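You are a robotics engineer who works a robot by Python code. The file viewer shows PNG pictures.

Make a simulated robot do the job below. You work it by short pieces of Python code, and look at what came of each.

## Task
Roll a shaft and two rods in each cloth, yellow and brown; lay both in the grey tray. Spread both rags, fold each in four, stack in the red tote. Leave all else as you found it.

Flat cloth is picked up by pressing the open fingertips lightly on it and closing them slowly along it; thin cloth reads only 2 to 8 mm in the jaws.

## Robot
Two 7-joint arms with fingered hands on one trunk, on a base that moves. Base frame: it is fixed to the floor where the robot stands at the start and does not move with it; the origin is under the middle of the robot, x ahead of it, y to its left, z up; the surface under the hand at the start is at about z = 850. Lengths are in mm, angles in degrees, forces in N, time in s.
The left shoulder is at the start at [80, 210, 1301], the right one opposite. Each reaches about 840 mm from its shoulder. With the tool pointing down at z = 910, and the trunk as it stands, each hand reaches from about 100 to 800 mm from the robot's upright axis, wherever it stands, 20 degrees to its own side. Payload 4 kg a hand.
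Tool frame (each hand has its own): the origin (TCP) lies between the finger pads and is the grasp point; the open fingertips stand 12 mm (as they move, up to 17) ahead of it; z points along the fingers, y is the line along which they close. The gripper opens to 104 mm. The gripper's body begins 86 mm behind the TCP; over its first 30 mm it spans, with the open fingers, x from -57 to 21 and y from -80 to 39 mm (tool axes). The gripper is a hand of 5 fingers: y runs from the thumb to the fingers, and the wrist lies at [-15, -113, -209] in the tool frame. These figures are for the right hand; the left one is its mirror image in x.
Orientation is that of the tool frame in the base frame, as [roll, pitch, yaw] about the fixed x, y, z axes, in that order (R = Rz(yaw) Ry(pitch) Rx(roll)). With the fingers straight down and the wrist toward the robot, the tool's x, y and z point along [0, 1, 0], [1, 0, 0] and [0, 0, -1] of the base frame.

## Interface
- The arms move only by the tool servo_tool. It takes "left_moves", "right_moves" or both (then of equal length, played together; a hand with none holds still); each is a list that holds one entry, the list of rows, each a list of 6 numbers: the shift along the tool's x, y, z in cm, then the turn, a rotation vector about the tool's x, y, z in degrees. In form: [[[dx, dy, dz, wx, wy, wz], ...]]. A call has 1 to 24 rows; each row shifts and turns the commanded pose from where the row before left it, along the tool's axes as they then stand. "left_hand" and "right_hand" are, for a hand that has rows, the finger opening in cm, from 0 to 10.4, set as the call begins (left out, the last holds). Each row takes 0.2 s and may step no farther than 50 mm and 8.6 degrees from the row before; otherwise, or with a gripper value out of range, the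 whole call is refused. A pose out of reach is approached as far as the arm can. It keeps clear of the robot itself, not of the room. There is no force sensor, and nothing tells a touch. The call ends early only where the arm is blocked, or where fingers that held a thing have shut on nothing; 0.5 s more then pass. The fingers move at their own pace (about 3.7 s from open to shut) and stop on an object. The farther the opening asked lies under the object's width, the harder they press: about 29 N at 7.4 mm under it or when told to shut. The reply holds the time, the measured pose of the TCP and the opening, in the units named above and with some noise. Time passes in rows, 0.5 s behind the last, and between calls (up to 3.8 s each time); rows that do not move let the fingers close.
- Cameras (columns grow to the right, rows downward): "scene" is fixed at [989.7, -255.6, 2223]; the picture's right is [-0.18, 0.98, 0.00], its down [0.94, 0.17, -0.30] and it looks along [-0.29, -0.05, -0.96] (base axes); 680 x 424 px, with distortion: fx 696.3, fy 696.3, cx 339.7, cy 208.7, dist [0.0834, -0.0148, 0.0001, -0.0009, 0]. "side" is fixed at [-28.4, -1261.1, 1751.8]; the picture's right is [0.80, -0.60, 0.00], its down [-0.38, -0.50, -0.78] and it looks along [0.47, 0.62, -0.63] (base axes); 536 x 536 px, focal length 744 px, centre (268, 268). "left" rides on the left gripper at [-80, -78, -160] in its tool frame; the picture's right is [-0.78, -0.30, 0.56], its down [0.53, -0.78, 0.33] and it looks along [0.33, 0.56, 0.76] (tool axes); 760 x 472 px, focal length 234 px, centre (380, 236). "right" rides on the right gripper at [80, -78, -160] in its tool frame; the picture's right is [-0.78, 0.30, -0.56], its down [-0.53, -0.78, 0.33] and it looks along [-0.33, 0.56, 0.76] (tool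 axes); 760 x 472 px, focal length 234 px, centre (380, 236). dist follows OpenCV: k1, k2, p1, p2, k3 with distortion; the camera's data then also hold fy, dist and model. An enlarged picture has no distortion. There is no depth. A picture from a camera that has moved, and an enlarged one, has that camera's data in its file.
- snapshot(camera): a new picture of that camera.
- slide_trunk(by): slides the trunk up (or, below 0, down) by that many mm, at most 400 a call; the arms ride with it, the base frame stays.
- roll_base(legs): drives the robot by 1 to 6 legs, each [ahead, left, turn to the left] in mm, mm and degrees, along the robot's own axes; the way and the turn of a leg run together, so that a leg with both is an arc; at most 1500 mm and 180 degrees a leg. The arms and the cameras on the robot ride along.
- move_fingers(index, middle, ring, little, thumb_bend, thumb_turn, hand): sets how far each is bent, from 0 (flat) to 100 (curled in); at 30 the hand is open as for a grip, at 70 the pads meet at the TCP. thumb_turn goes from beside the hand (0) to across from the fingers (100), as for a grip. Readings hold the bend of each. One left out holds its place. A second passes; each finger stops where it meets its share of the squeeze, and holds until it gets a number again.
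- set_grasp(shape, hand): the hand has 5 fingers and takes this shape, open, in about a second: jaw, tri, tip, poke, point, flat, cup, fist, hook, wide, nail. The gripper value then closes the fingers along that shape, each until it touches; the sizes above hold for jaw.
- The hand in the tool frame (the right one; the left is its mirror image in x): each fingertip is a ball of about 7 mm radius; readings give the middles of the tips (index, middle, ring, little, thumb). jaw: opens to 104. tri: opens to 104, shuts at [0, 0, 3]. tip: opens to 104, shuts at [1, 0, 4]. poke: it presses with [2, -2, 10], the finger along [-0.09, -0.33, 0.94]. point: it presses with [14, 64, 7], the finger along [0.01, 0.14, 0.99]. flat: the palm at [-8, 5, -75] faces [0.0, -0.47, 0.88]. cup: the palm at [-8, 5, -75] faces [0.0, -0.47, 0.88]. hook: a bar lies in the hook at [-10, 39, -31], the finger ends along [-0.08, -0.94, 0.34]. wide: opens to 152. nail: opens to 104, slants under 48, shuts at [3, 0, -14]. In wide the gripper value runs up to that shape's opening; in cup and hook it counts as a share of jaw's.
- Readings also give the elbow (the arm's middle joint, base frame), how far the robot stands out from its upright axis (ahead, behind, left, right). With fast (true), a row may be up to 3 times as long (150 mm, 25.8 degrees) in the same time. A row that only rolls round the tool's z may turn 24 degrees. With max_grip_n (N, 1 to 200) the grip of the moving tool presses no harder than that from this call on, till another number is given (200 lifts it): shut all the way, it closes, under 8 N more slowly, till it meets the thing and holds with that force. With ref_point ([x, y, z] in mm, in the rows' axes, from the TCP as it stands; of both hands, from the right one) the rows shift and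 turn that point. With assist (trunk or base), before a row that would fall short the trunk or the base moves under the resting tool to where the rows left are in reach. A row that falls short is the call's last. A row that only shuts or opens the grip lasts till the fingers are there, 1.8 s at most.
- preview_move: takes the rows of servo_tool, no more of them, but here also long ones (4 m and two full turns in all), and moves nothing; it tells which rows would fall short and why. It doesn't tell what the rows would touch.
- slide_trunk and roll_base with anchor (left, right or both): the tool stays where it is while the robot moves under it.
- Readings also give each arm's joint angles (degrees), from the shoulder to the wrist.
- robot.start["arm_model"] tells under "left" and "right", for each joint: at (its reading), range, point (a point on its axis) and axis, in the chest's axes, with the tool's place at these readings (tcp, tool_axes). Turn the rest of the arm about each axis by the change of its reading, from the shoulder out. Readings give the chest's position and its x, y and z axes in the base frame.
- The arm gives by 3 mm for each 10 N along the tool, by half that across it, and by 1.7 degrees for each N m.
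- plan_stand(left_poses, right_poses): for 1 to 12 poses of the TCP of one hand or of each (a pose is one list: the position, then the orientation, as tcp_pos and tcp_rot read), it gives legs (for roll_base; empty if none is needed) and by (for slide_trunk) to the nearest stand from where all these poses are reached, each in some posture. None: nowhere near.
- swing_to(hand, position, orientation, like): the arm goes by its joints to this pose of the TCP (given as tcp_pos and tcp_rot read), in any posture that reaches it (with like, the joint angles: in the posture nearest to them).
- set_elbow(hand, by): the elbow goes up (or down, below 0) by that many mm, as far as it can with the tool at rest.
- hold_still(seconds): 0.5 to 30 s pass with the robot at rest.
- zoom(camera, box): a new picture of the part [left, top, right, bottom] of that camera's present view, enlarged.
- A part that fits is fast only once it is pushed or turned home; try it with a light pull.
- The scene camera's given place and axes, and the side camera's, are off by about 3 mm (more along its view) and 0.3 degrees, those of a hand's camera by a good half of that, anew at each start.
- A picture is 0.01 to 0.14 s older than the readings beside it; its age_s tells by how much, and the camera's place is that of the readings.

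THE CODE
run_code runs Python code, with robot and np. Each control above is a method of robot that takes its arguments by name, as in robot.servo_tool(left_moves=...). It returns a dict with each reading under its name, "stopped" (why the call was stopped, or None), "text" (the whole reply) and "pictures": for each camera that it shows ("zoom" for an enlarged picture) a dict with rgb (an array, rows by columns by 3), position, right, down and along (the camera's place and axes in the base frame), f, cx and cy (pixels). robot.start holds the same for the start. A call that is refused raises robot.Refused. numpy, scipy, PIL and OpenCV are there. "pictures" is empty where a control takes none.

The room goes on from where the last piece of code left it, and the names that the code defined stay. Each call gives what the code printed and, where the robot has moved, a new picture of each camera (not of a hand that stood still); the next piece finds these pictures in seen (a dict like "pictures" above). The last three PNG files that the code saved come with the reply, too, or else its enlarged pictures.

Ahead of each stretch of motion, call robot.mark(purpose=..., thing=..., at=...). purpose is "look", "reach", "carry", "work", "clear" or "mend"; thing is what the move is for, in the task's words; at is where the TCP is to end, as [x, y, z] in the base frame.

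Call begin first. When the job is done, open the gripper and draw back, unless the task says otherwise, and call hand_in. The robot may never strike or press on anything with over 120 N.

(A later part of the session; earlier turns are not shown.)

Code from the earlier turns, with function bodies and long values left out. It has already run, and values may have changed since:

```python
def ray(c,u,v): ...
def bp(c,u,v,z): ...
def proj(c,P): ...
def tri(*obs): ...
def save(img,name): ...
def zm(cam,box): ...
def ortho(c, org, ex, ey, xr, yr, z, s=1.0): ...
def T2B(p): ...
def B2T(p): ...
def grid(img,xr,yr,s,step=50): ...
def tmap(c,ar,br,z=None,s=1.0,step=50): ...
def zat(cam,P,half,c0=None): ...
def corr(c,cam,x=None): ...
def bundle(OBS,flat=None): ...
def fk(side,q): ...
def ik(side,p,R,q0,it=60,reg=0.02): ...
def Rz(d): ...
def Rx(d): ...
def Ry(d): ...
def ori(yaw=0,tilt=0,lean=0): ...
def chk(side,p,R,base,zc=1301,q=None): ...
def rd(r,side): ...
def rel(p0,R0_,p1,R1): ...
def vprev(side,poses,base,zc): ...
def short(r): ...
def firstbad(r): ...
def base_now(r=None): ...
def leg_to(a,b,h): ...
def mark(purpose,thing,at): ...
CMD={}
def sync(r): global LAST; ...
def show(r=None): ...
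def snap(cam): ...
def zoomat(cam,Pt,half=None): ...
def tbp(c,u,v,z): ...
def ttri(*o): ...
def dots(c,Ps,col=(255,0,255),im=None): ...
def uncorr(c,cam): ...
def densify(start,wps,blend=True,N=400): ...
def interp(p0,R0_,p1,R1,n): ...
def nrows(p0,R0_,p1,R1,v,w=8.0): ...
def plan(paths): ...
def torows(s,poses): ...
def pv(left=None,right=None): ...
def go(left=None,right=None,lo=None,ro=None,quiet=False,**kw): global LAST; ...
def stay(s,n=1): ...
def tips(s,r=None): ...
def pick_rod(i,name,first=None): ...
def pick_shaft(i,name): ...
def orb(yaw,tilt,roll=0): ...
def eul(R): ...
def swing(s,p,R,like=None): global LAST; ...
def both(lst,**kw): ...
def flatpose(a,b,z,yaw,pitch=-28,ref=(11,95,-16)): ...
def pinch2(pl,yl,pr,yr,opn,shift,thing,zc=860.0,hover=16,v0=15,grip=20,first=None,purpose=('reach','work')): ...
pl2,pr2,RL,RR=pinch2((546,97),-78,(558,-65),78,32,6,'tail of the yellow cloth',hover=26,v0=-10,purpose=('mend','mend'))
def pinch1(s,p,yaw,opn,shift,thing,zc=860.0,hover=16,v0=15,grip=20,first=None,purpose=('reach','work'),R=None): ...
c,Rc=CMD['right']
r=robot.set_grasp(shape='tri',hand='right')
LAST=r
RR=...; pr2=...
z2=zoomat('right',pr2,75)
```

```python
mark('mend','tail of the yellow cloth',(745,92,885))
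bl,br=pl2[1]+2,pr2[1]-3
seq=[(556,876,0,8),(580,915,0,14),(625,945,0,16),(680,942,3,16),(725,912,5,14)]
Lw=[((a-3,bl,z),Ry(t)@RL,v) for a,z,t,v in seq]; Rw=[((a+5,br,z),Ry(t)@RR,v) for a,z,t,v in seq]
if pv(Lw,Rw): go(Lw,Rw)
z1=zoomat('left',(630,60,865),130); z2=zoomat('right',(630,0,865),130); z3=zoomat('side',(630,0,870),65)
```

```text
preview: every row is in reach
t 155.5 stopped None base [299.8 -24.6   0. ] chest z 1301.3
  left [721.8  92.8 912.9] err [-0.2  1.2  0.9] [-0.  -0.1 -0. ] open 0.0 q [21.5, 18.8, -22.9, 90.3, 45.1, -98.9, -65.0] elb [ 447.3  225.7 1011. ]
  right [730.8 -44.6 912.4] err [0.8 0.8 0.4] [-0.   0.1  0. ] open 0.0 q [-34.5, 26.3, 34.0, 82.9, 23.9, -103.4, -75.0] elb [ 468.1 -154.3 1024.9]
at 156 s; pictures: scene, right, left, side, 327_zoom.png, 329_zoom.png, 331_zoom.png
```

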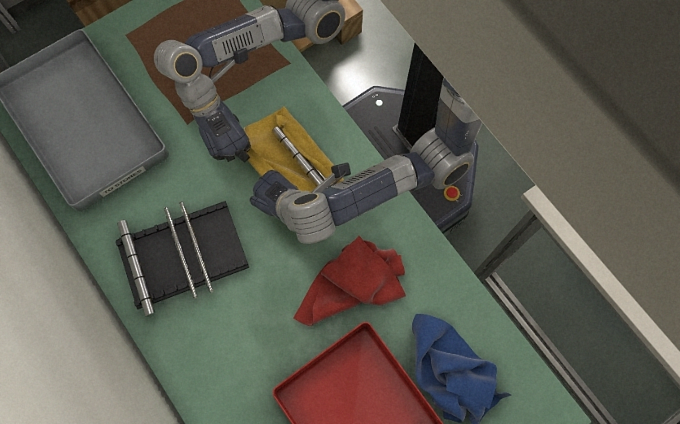

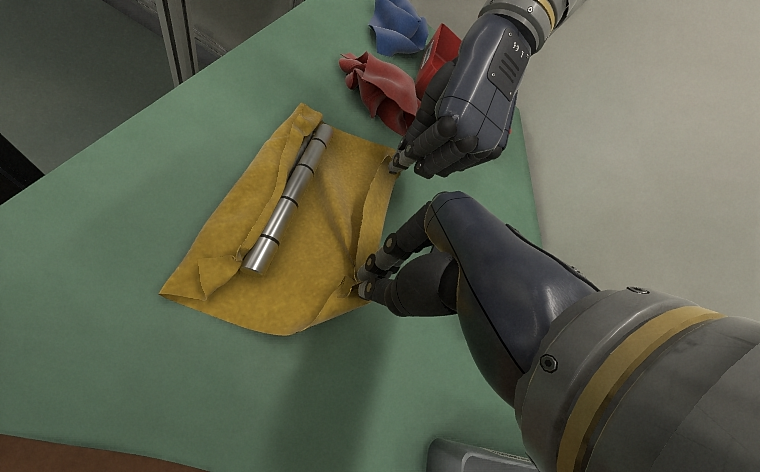

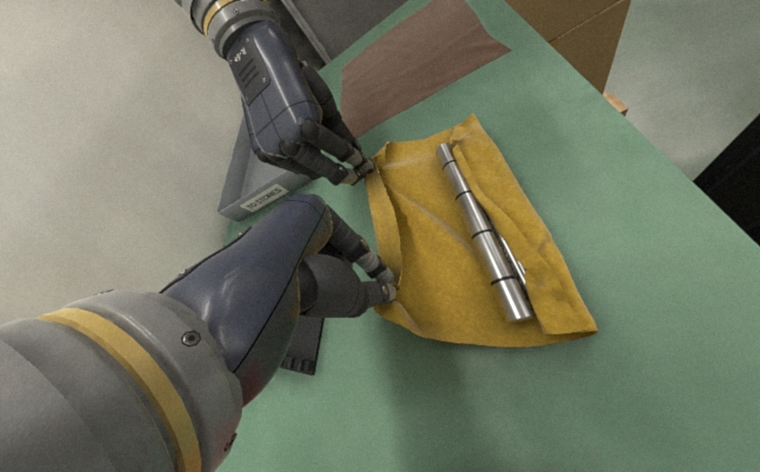

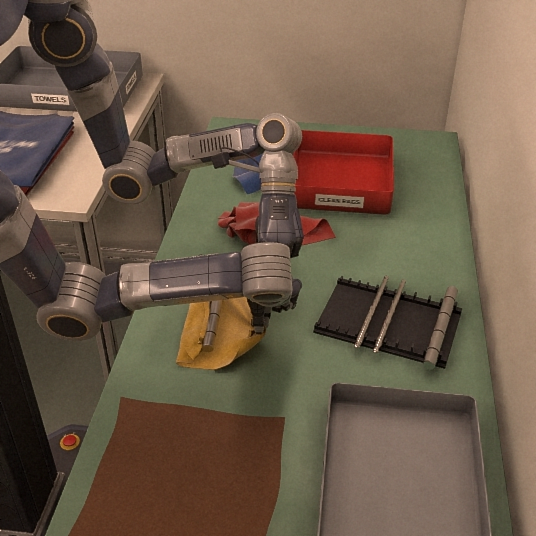

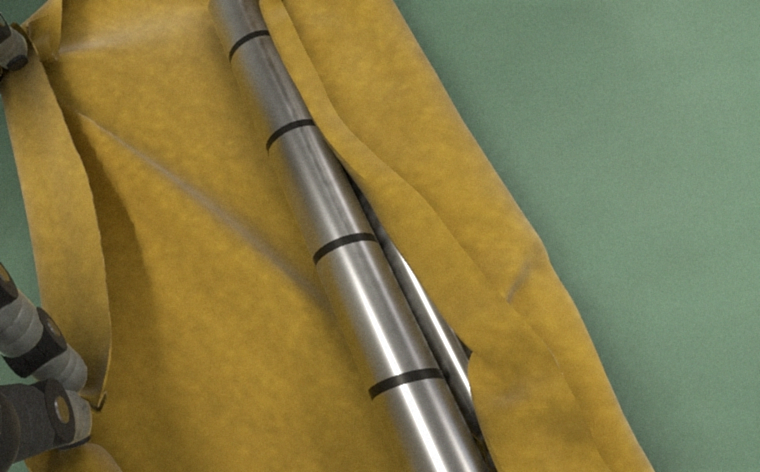

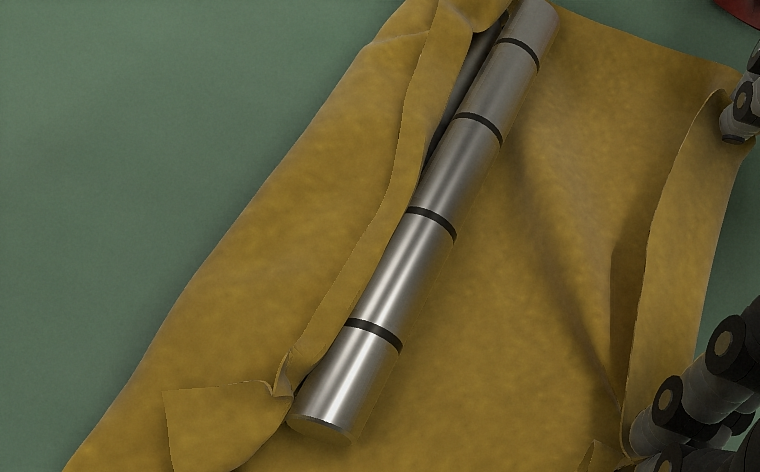

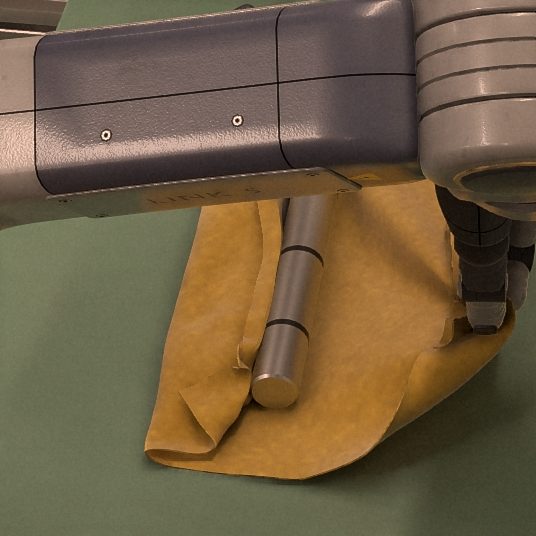

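```python
seq=[(748,888,8,10),(760,867,10,6)]
Lw=[((a-3,bl+3,z),Ry(t)@RL,v) for a,z,t,v in seq]; Rw=[((a+3,br-3,z),Ry(t)@RR,v) for a,z,t,v in seq]
go(Lw,Rw,quiet=True)
cl,Rl=CMD['left']; cr,Rr_=CMD['right']
go(left=[(cl+[2,12,-1],Rl,-6)],right=[(cr+[2,-12,-1],Rr_,-6)],lo=32,ro=32,quiet=True)
cl,Rl=CMD['left']; cr,Rr_=CMD['right']
go(left=[(cl+[14,0,3],Rl,6),(cl+[16,8,30],orb(-78,0),12),((730,120,915),orb(-78,-10),16)],right=[(cr+[14,0,3],Rr_,6),(cr+[16,-8,30],orb(82,0),12),((730,-75,915),orb(80,-10),16)])
z1=zoomat('left',(630,80,865),130); z2=zoomat('right',(630,-20,865),130); zs=zoomat('scene',(670,32,860),115)
save(tmap(zs,(560,800),(-130,190),z=858,s=3,step=20),'a.png'); save(z1['rgb'],'b.png'); save(z2['rgb'],'c.png')
```

```text
t 163.9 stopped None base [299.8 -24.6   0. ] chest z 1301.4
  left [729.8 120.6 916.2] err [-0.2  0.6  1.2] [0.3 0.  0.2] open 32.1 q [26.8, 10.7, -21.3, 99.6, 41.3, -93.0, -78.2] elb [ 406.8  212.8 1003. ]
  right [730.  -74.4 916.1] err [0.  0.6 1.1] [-0.   0.2  0. ] open 32.7 q [-38.1, 12.8, 35.5, 98.8, 28.3, -90.9, -75.9] elb [ 409.6 -190.3 1005. ]
at 164 s; pictures: scene, right, left, side, a.png, b.png, c.png
```

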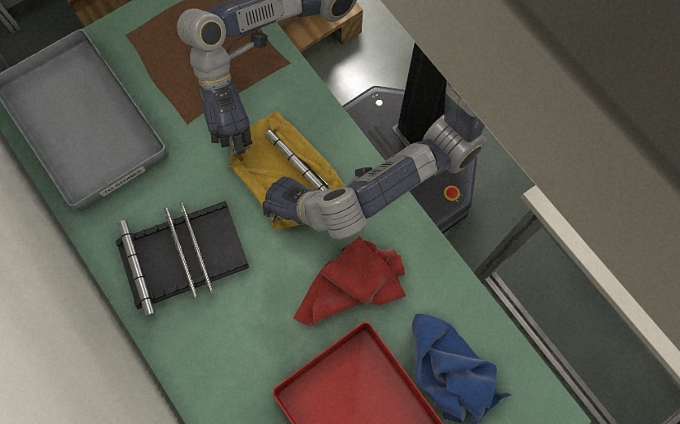

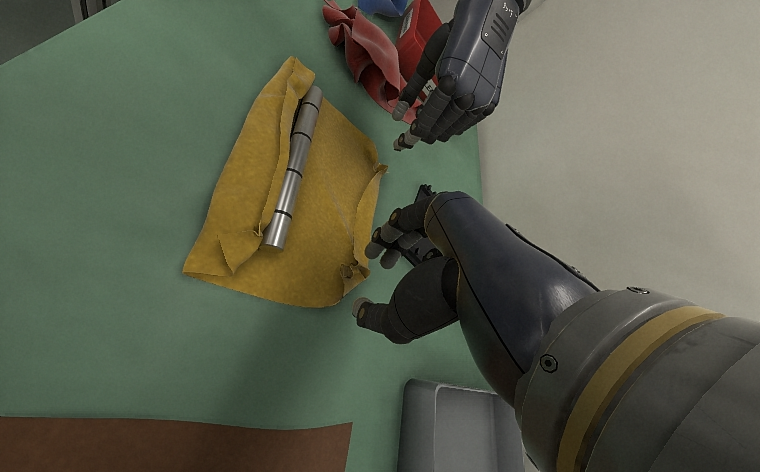

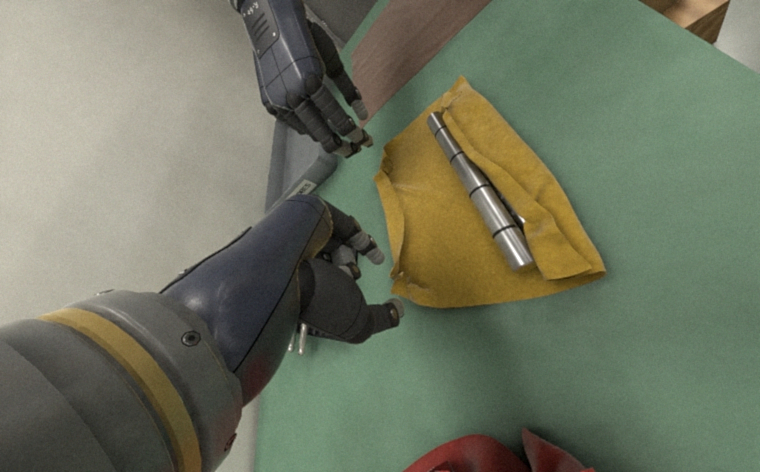

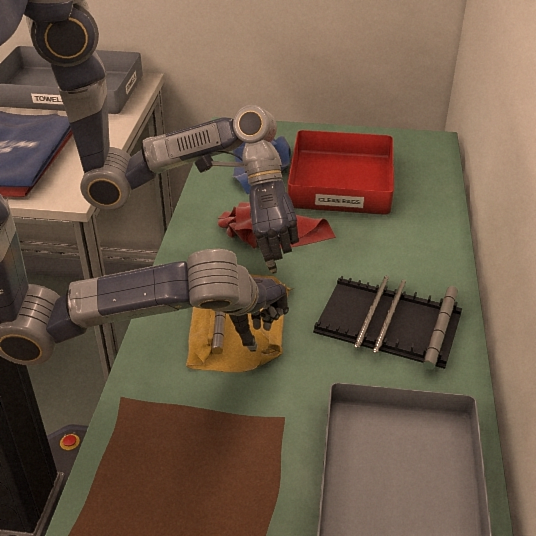

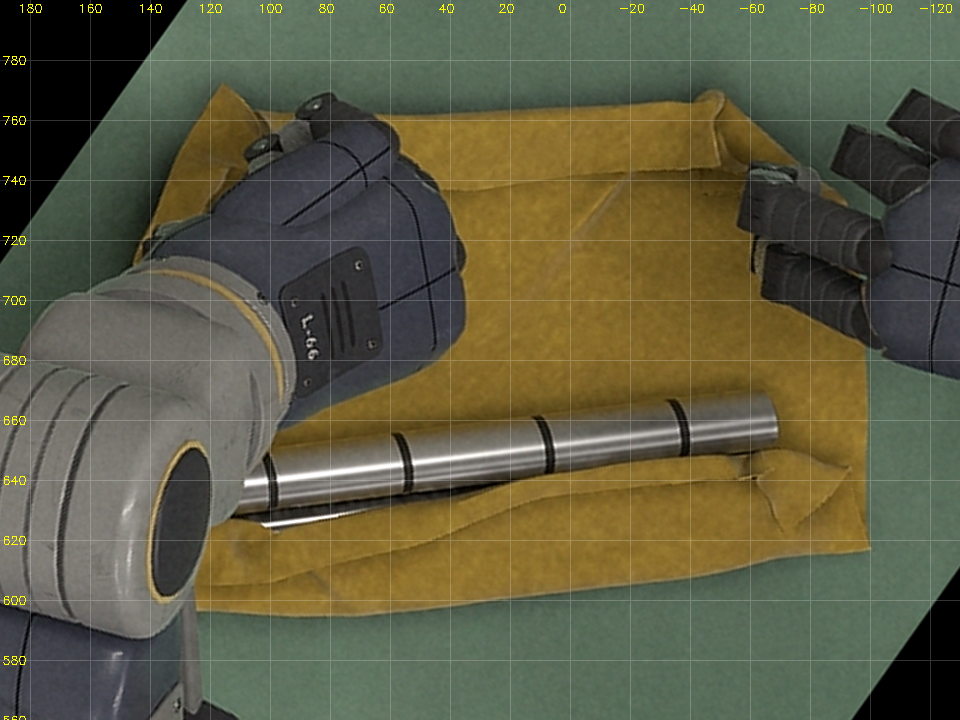

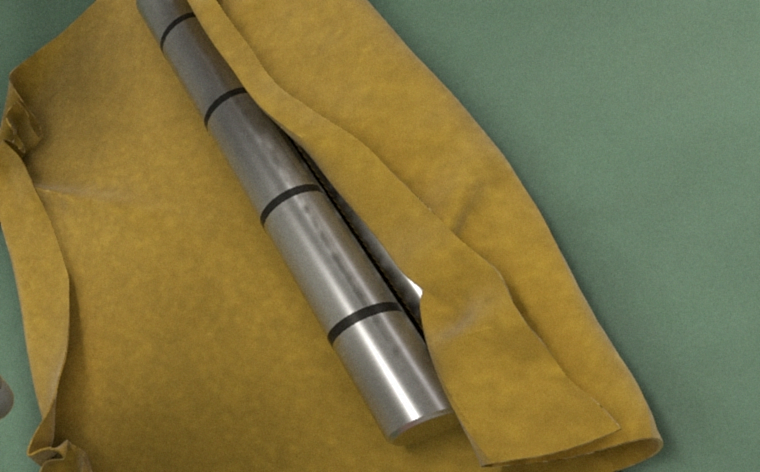

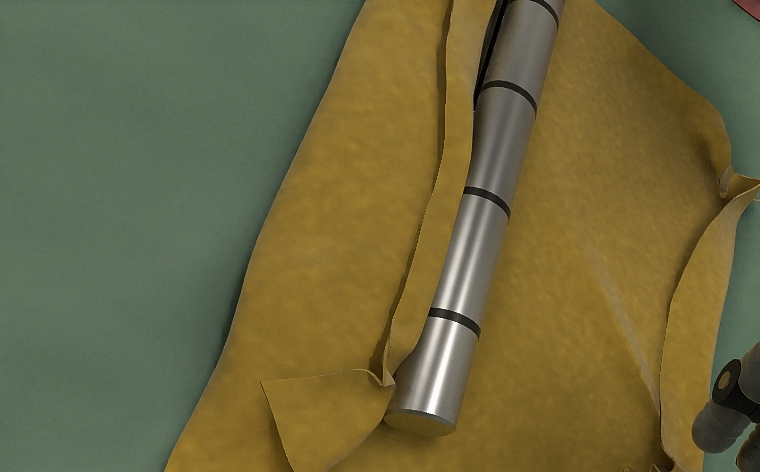

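```python
z1=zoomat('left',(750,60,860),90); z2=zoomat('right',(745,-30,860),90); z3=zoomat('side',(740,0,860),55)
```

```text
at 164 s; pictures: 344_zoom.png, 346_zoom.png, 348_zoom.png
```

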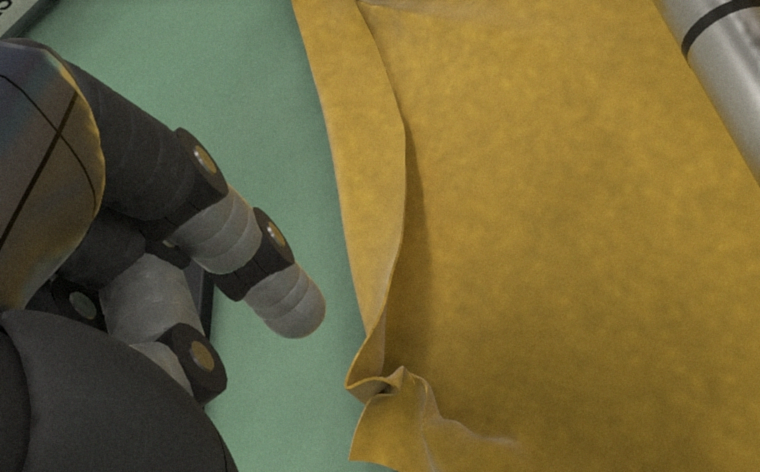

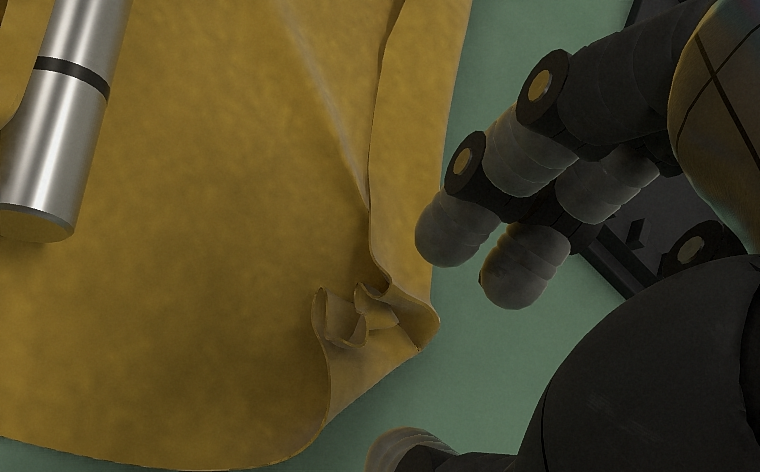

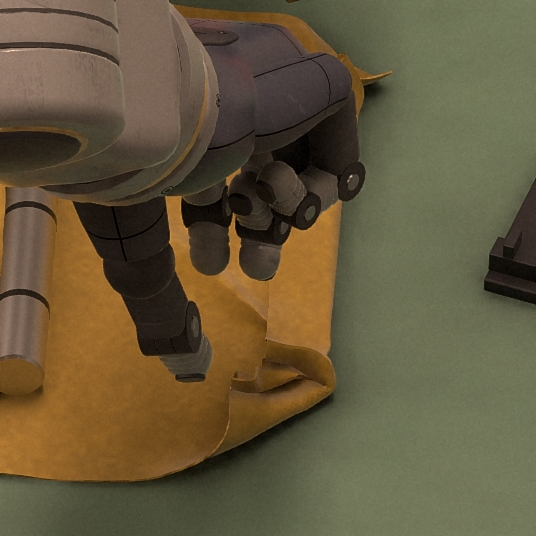

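```python
RL=orb(-78,-3)@Rx(-1.2); RR=orb(80,0)@Rx(-0.6)
mark('mend','far edge of the yellow cloth, smooth flat',(795,130,862))
Lw=[((712,92,880),RL,14),((716,94,861.8),RL,6),((760,108,861.8),RL,7),((792,130,861.8),RL,7),((797,133,885),RL,10),((770,135,915),Ry(-8)@RL,14)]
Rw=[((708,-42,880),RR,14),((712,-44,862.0),RR,6),((756,-64,862.0),RR,7),((790,-88,862.0),RR,7),((795,-92,885),RR,10),((770,-95,915),Ry(-8)@RR,14)]
if pv(Lw,Rw): go(Lw,Rw)
z1=zoomat('left',(720,80,860),150); z2=zoomat('right',(720,-20,860),150); zs=zoomat('scene',(690,32,860),115)
save(tmap(zs,(560,820),(-130,190),z=856,s=3,step=20),'a.png'); save(z1['rgb'],'b.png'); save(z2['rgb'],'c.png')
```

```text
preview: every row is in reach
t 170.1 stopped None base [299.8 -24.6   0. ] chest z 1301.3
  left [768.8 136.7 916.8] err [-1.2  1.7  1.8] [-0.1 -0.2  0.4] open 32.1 q [28.8, 17.6, -22.5, 91.2, 45.8, -90.5, -80.4] elb [ 437.4  231.5 1010. ]
  right [770.1 -94.9 915.8] err [0.1 0.1 0.8] [-0.1 -0.1 -0.1] open 32.7 q [-30.5, 21.8, 35.9, 89.3, 25.5, -94.9, -82.3] elb [ 454.4 -171.8 1017. ]
at 170 s; pictures: scene, right, left, side, a.png, b.png, c.png
```

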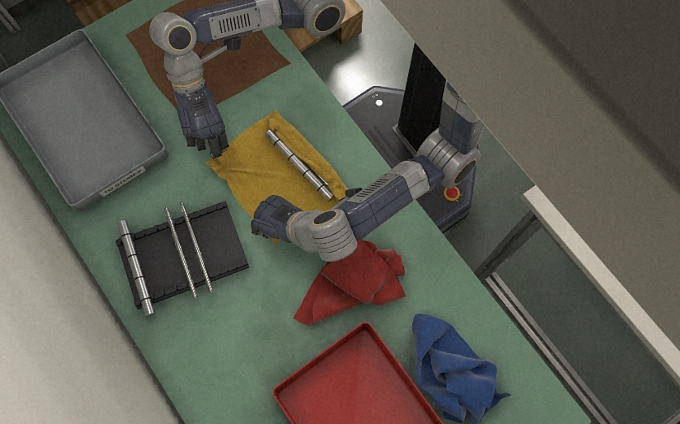

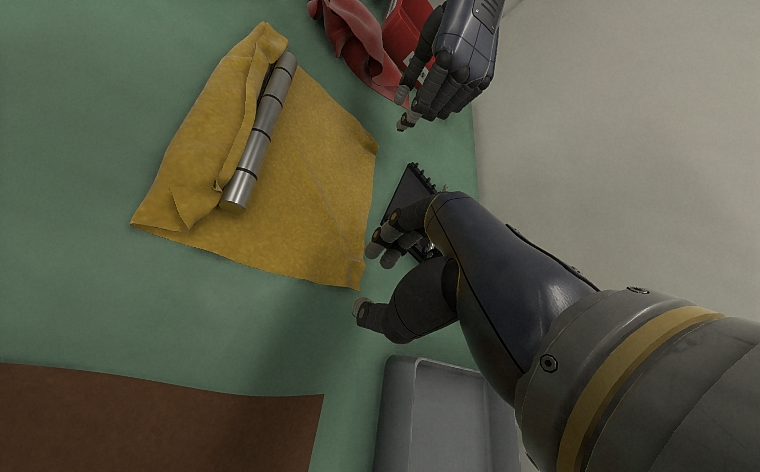

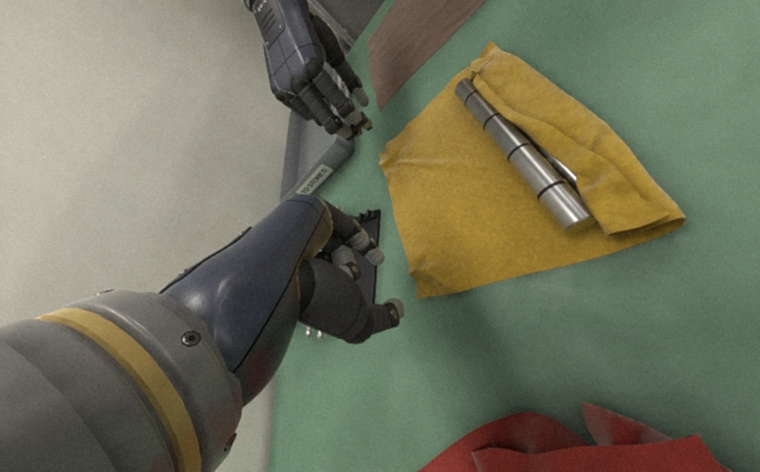

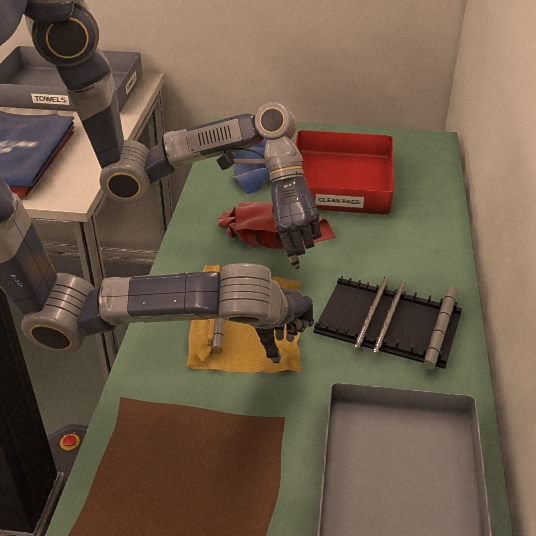

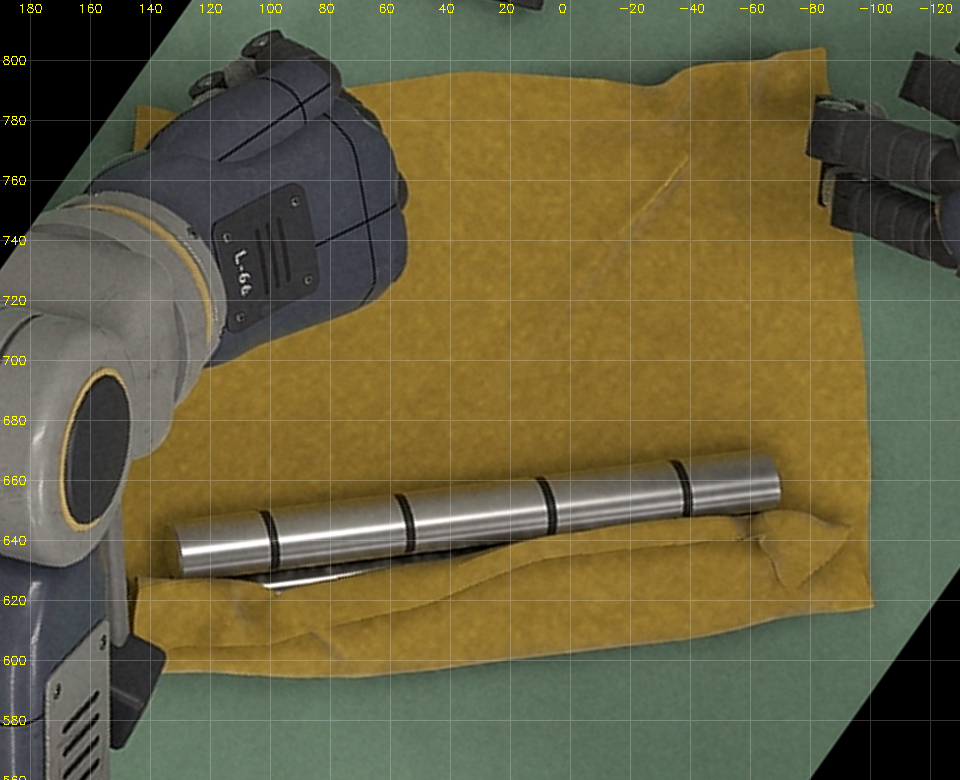

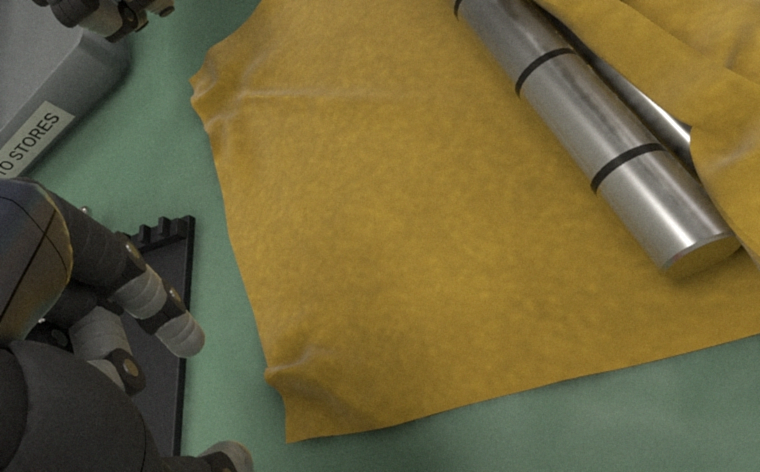

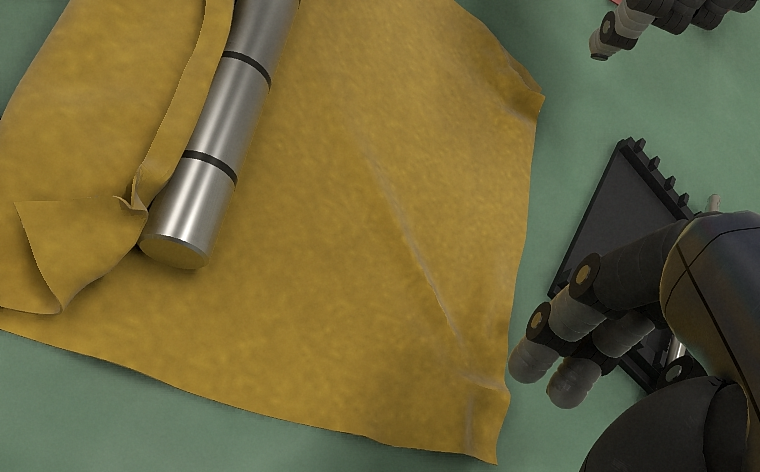

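```python
RL=orb(-78,0)@Rx(-1.2); RR=orb(80,0)@Rx(-0.6)
tl=RL@np.array(LAST['left_fingertips'][4]); tr=RR@np.array(LAST['right_fingertips'][4]); print(tl,tr)
def thL(a,b,z,v): return (np.array([a,b-1.5,z-1])-tl,RL,v)
def thR(a,b,z,v): return (np.array([a,b-.4,z-.6])-tr,RR,v)
mark('mend','parts on the yellow cloth, back and square',thL(627,116,862,0)[0])
Lw=[thL(680,116,885,20),thL(661,116,862.5,9),thL(655,116,862.5,4),thL(627,116,862.5,4),thL(636,116,890,10)]
Rw=[thR(700,-53,885,20),thR(683,-53,862.5,9),thR(664,-53,862.5,4),thR(636,-53,862.5,4),thR(645,-53,890,10)]
if pv(Lw,Rw): go(Lw,Rw)
z1=zoomat('left',(590,80,860),130); z2=zoomat('right',(600,-20,860),130); zs=zoomat('scene',(620,32,860),115)
save(tmap(zs,(500,700),(-130,190),z=858,s=3,step=20),'a.png'); save(z1['rgb'],'b.png'); save(z2['rgb'],'c.png')
```

```text
[-5.2 23.4 -4.1] [ -3.8 -24.3  -2.8]
preview: every row is in reach
t 175.8 stopped None base [299.8 -24.6   0. ] chest z 1301.3
  left [640.9  91.7 894.4] err [-0.2  0.5  1.3] [-0.1 -0.2  0.2] open 33.3 q [28.0, -2.4, -22.7, 107.7, 37.4, -98.0, -75.4] elb [ 346.2  181.9 1002. ]
  right [649.4 -29.4 893.2] err [ 0.6 -0.3  1. ] [ 0.2 -0.   0. ] open 33.0 q [-45.7, 3.1, 29.4, 103.0, 31.9, -87.4, -60.0] elb [ 370.3 -224.4 1001. ]
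at 176 s; pictures: scene, right, left, side, a.png, b.png, c.png
```

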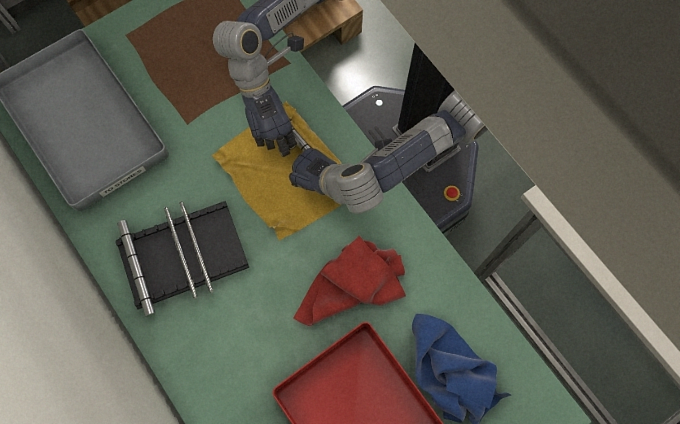

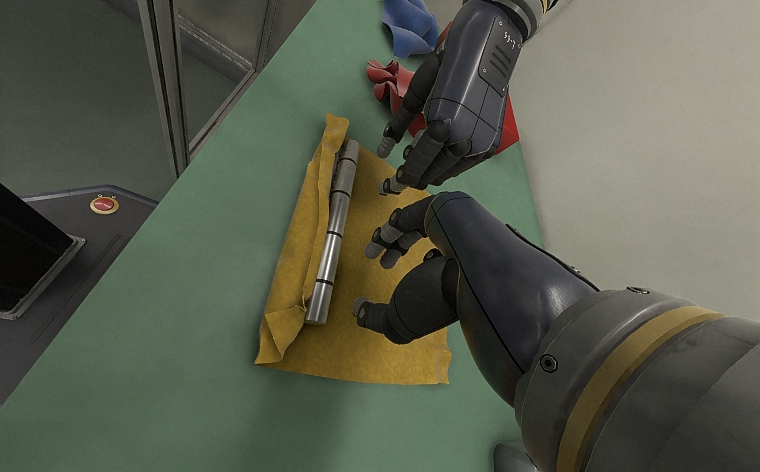

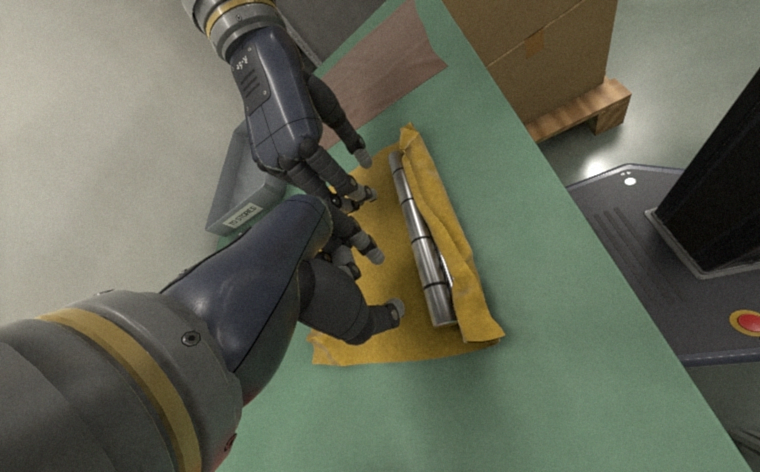

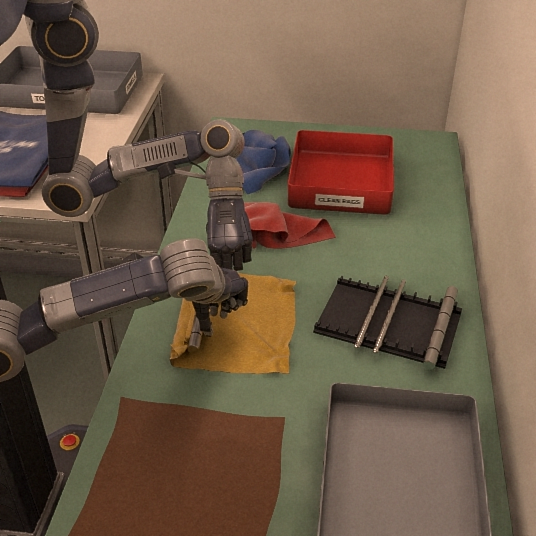

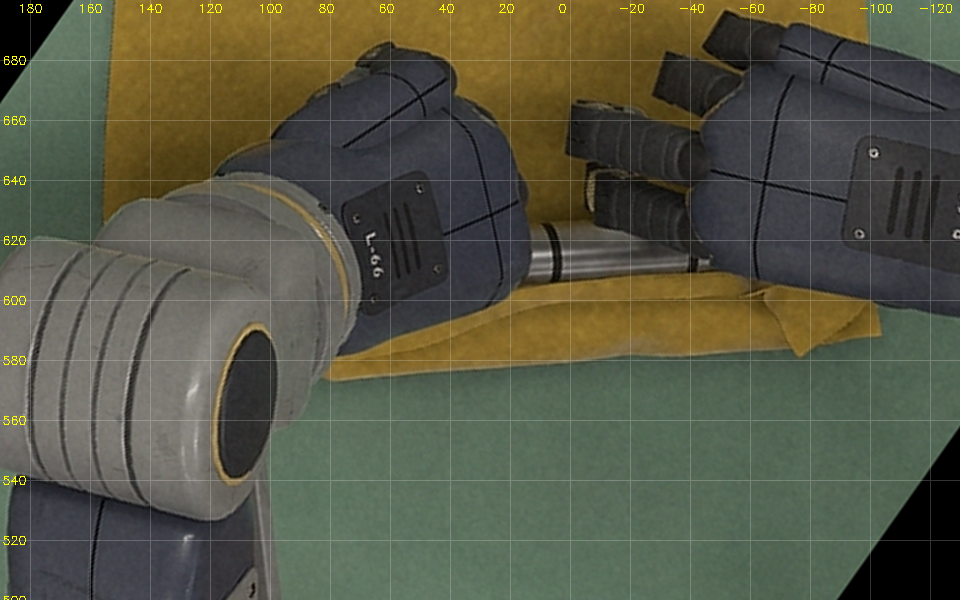

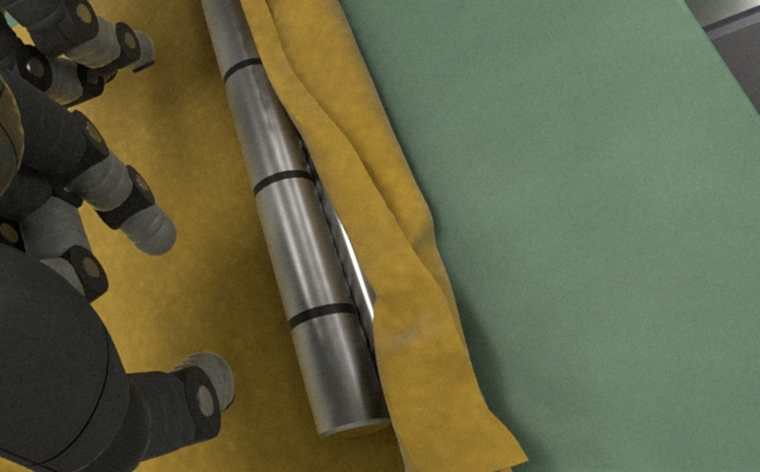

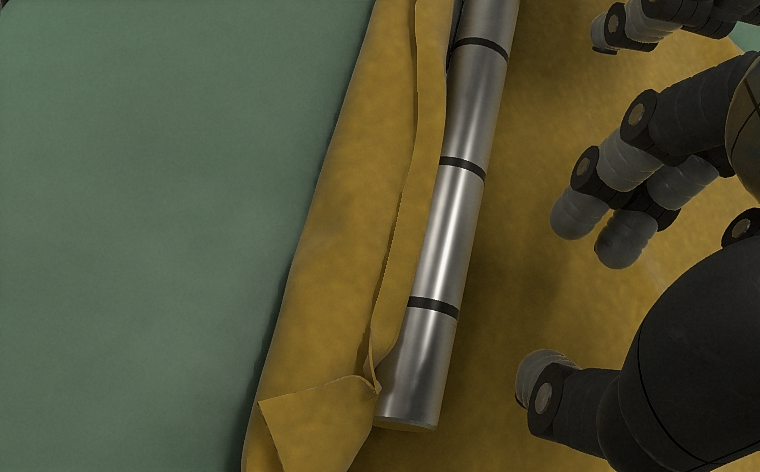

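```python
mark('mend','flap of the yellow cloth, open it flat',(530,110,862))
c,Rc=CMD['right']
go(left=stay('left',3),right=[(c+[-15,-35,8],Rc,14)],quiet=True)
r=robot.set_grasp(shape='tip',hand='right'); LAST=r
RL=orb(-87,0)@Rx(-1.0); RR=orb(90,0)@Rx(-1.0)
def sw(da,z,v,bl,br): return ((610.5+da,bl-1.5,z+3.7-1),RL,v),((618+da,br-.4,z+3.7-.6),RR,v)
seq=[sw(-18,886,-9,100,-38),sw(-20,869,4,100,-38),sw(-36,868,4,101,-39),sw(-47,860,4,103,-42),sw(-62,858.5,5,108,-50),sw(-92,858.3,6,124,-68),sw(-95,885,10,126,-70)]
Lw=[s[0] for s in seq];Rw=[s[1] for s in seq]
if pv(Lw,Rw): go(Lw,Rw,lo=40,ro=40)
z1=zoomat('left',(560,80,860),130); z2=zoomat('right',(560,-20,860),130); zs=zoomat('scene',(620,32,860),115)
save(tmap(zs,(500,700),(-130,190),z=856,s=3,step=20),'a.png'); save(z1['rgb'],'b.png'); save(z2['rgb'],'c.png')
```

```text
preview: every row is in reach
t 186.0 stopped None base [299.8 -24.6   0. ] chest z 1301.3
  left [514.6 125.6 888.8] err [-0.9  1.1  1.1] [ 0.3 -0.1  0.3] open 37.8 q [28.3, -24.1, -5.7, 121.9, 34.9, -108.5, -101.4] elb [ 252.8  124.5 1036. ]
  right [522.7 -71.  888.7] err [-0.3 -0.6  0.6] [ 0.   0.1 -0.2] open 41.1 q [-49.5, -24.4, 24.2, 120.4, 43.2, -79.2, -62.0] elb [ 280.3 -332.8 1036. ]
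at 186 s; pictures: scene, right, left, side, a.png, b.png, c.png
```

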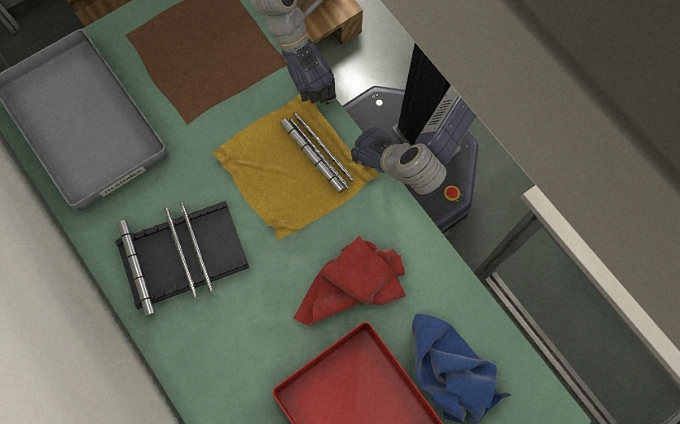

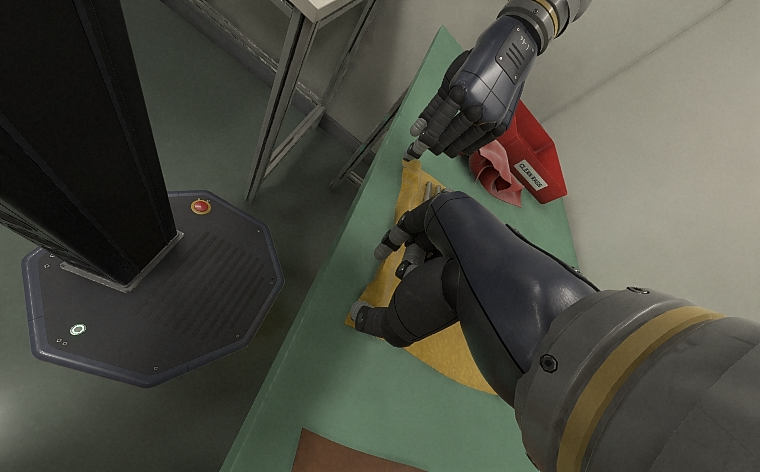

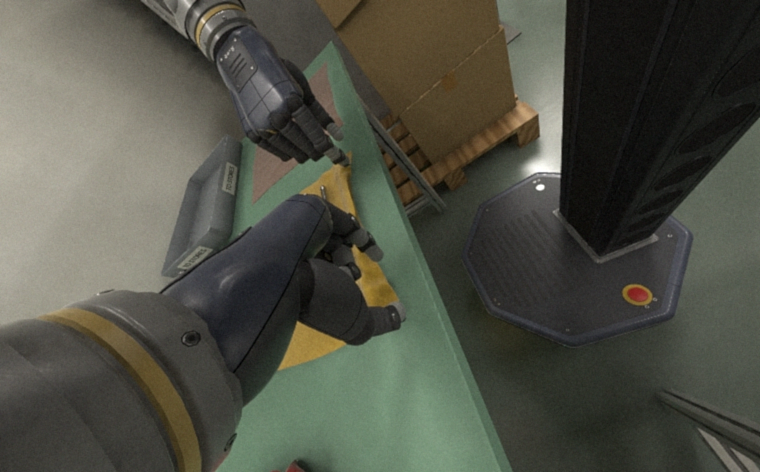

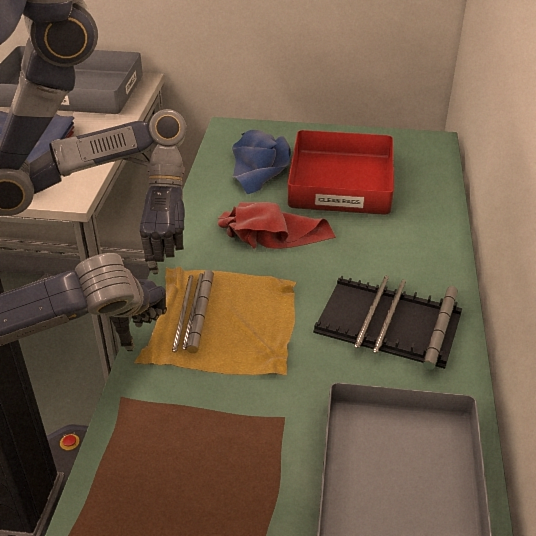

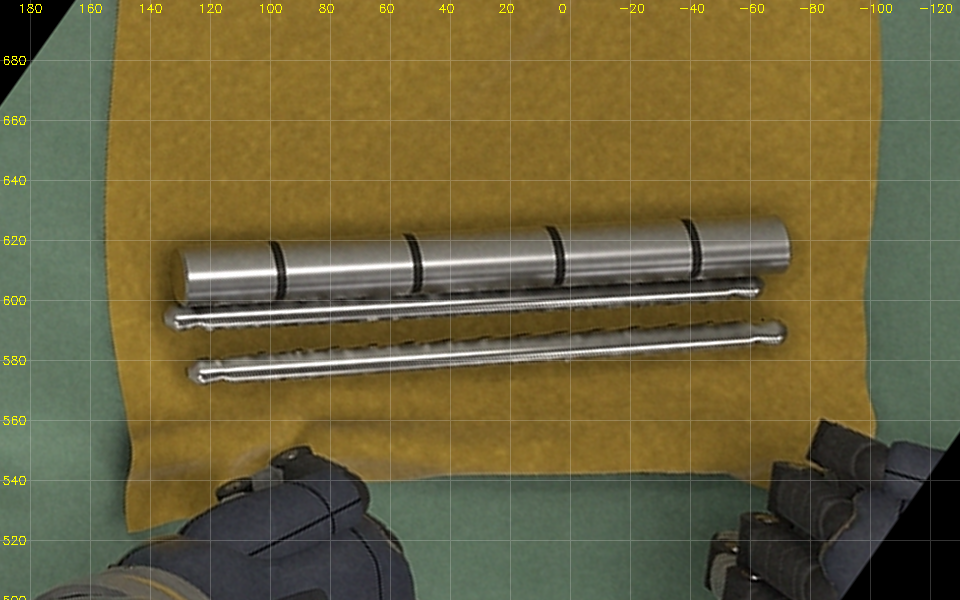

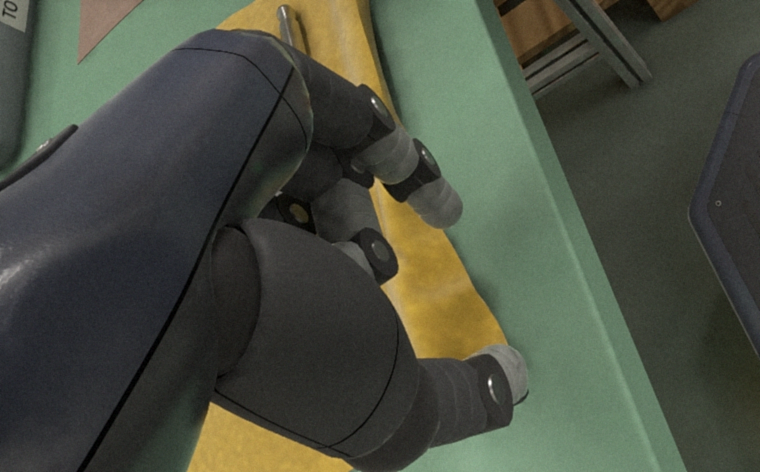

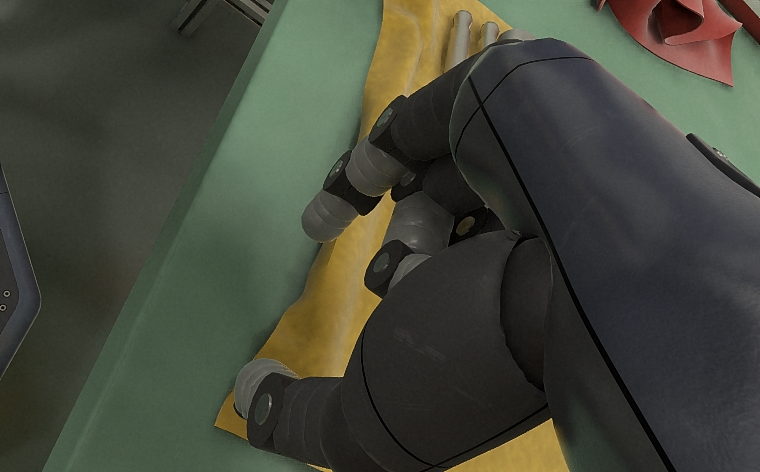

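```python
print('NR',tbp(z2,215,425,852),tbp(z2,302,295,852),'NL',tbp(z1,508,345,852))
def pinch2(pl,yl,pr,yr,opn,shift,thing,zc=859.0,hover=16,v0=15,grip=8,first=None,purpose=('reach','work'),rx=-0.4,tilt=0):
    RL=orb(yl,tilt)@Rx(rx); RR=orb(yr,tilt)@Rx(rx)
    pl=np.array([pl[0],pl[1]-1.5,zc]); pr=np.array([pr[0],pr[1]-0.4,zc])
    mark(purpose[0],thing,pl)
    f=first or ([],[])
    Lw=f[0]+[(pl+[0,0,hover],RL,v0),(pl+[0,0,5],RL,6),(pl,RL,2.5)]; Rw=f[1]+[(pr+[0,0,hover],RR,v0),(pr+[0,0,5],RR,6),(pr,RR,2.5)]
    assert pv(Lw,Rw)
    go(left=Lw,right=Rw,lo=opn,ro=opn)
    print(tips('left')[[0,4]],tips('right')[[0,4]],LAST['left_opening'],LAST['right_opening'])
    mark(purpose[1],thing,pl)
    pl2=pl+Rz(yl)@np.array([shift,0,1.2]); pr2=pr+Rz(yr)@np.array([shift,0,1.2])
    n=int(np.ceil(opn/5.6))
    go(left=[(pl2,RL,-n),(pl2,RL,-2)],right=[(pr2,RR,-n),(pr2,RR,-2)],lo=0,ro=0,max_grip_n=grip)
    print(tips('left')[[0,4]],tips('right')[[0,4]])
    return pl2,pr2,RL,RR
pl2,pr2,RL,RR=pinch2((543.5,110),-76,(546,-63),77,44,8,'front edge of the yellow cloth',hover=16,v0=-5,purpose=('mend','mend'))
z1=zoomat('left',pl2,75); z2=zoomat('right',pr2,75)
```

```text
NR [ 527.8 -103.9  852. ] [541.2 -53.1 852. ] NL [526.1 135.3 852. ]
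preview: every row is in reach
t 188.1 stopped None base [299.8 -24.6   0. ] chest z 1301.2
  left [542.6 109.3 862. ] err [-0.9  0.8  3. ] [0.3 0.1 0. ] open 43.2 q [25.8, -24.8, -8.6, 117.2, 33.6, -94.6, -91.8] elb [ 245.8  128.8 1037. ]
  right [546.4 -63.3 862. ] err [0.4 0.1 3. ] [-0.1 -0.1  0.1] open 44.1 q [-47.0, -24.2, 19.2, 116.0, 36.3, -68.2, -52.1] elb [ 276.9 -329.2 1035. ]
[[550.5  81.1 858.5]
 [535.  138.  859.3]] [[552.  -35.1 858.3]
 [539.8 -92.5 858.6]] 43.2 44.1
t 190.6 stopped None base [299.8 -24.6   0. ] chest z 1301.0
  left [544.2 101.2 862.7] err [-1.2  0.4  2.5] [-0.  -0.  -0.1] open 0.0 q [25.3, -25.0, -10.1, 117.3, 33.2, -93.6, -90.5] elb [ 244.4  130.2 1037. ]
  right [547.9 -54.8 863.1] err [0.1 0.8 2.9] [-0.  -0.1  0.2] open 0.0 q [-47.4, -22.9, 18.3, 115.6, 35.1, -68.4, -50.8] elb [ 282.6 -325.  1032. ]
[[545.6  92.8 857.7]
 [542.8 106.7 858.3]] [[548.8 -46.  858.3]
 [546.1 -62.4 858.8]]
at 191 s; pictures: scene, right, left, side, 384_zoom.png, 386_zoom.png
```

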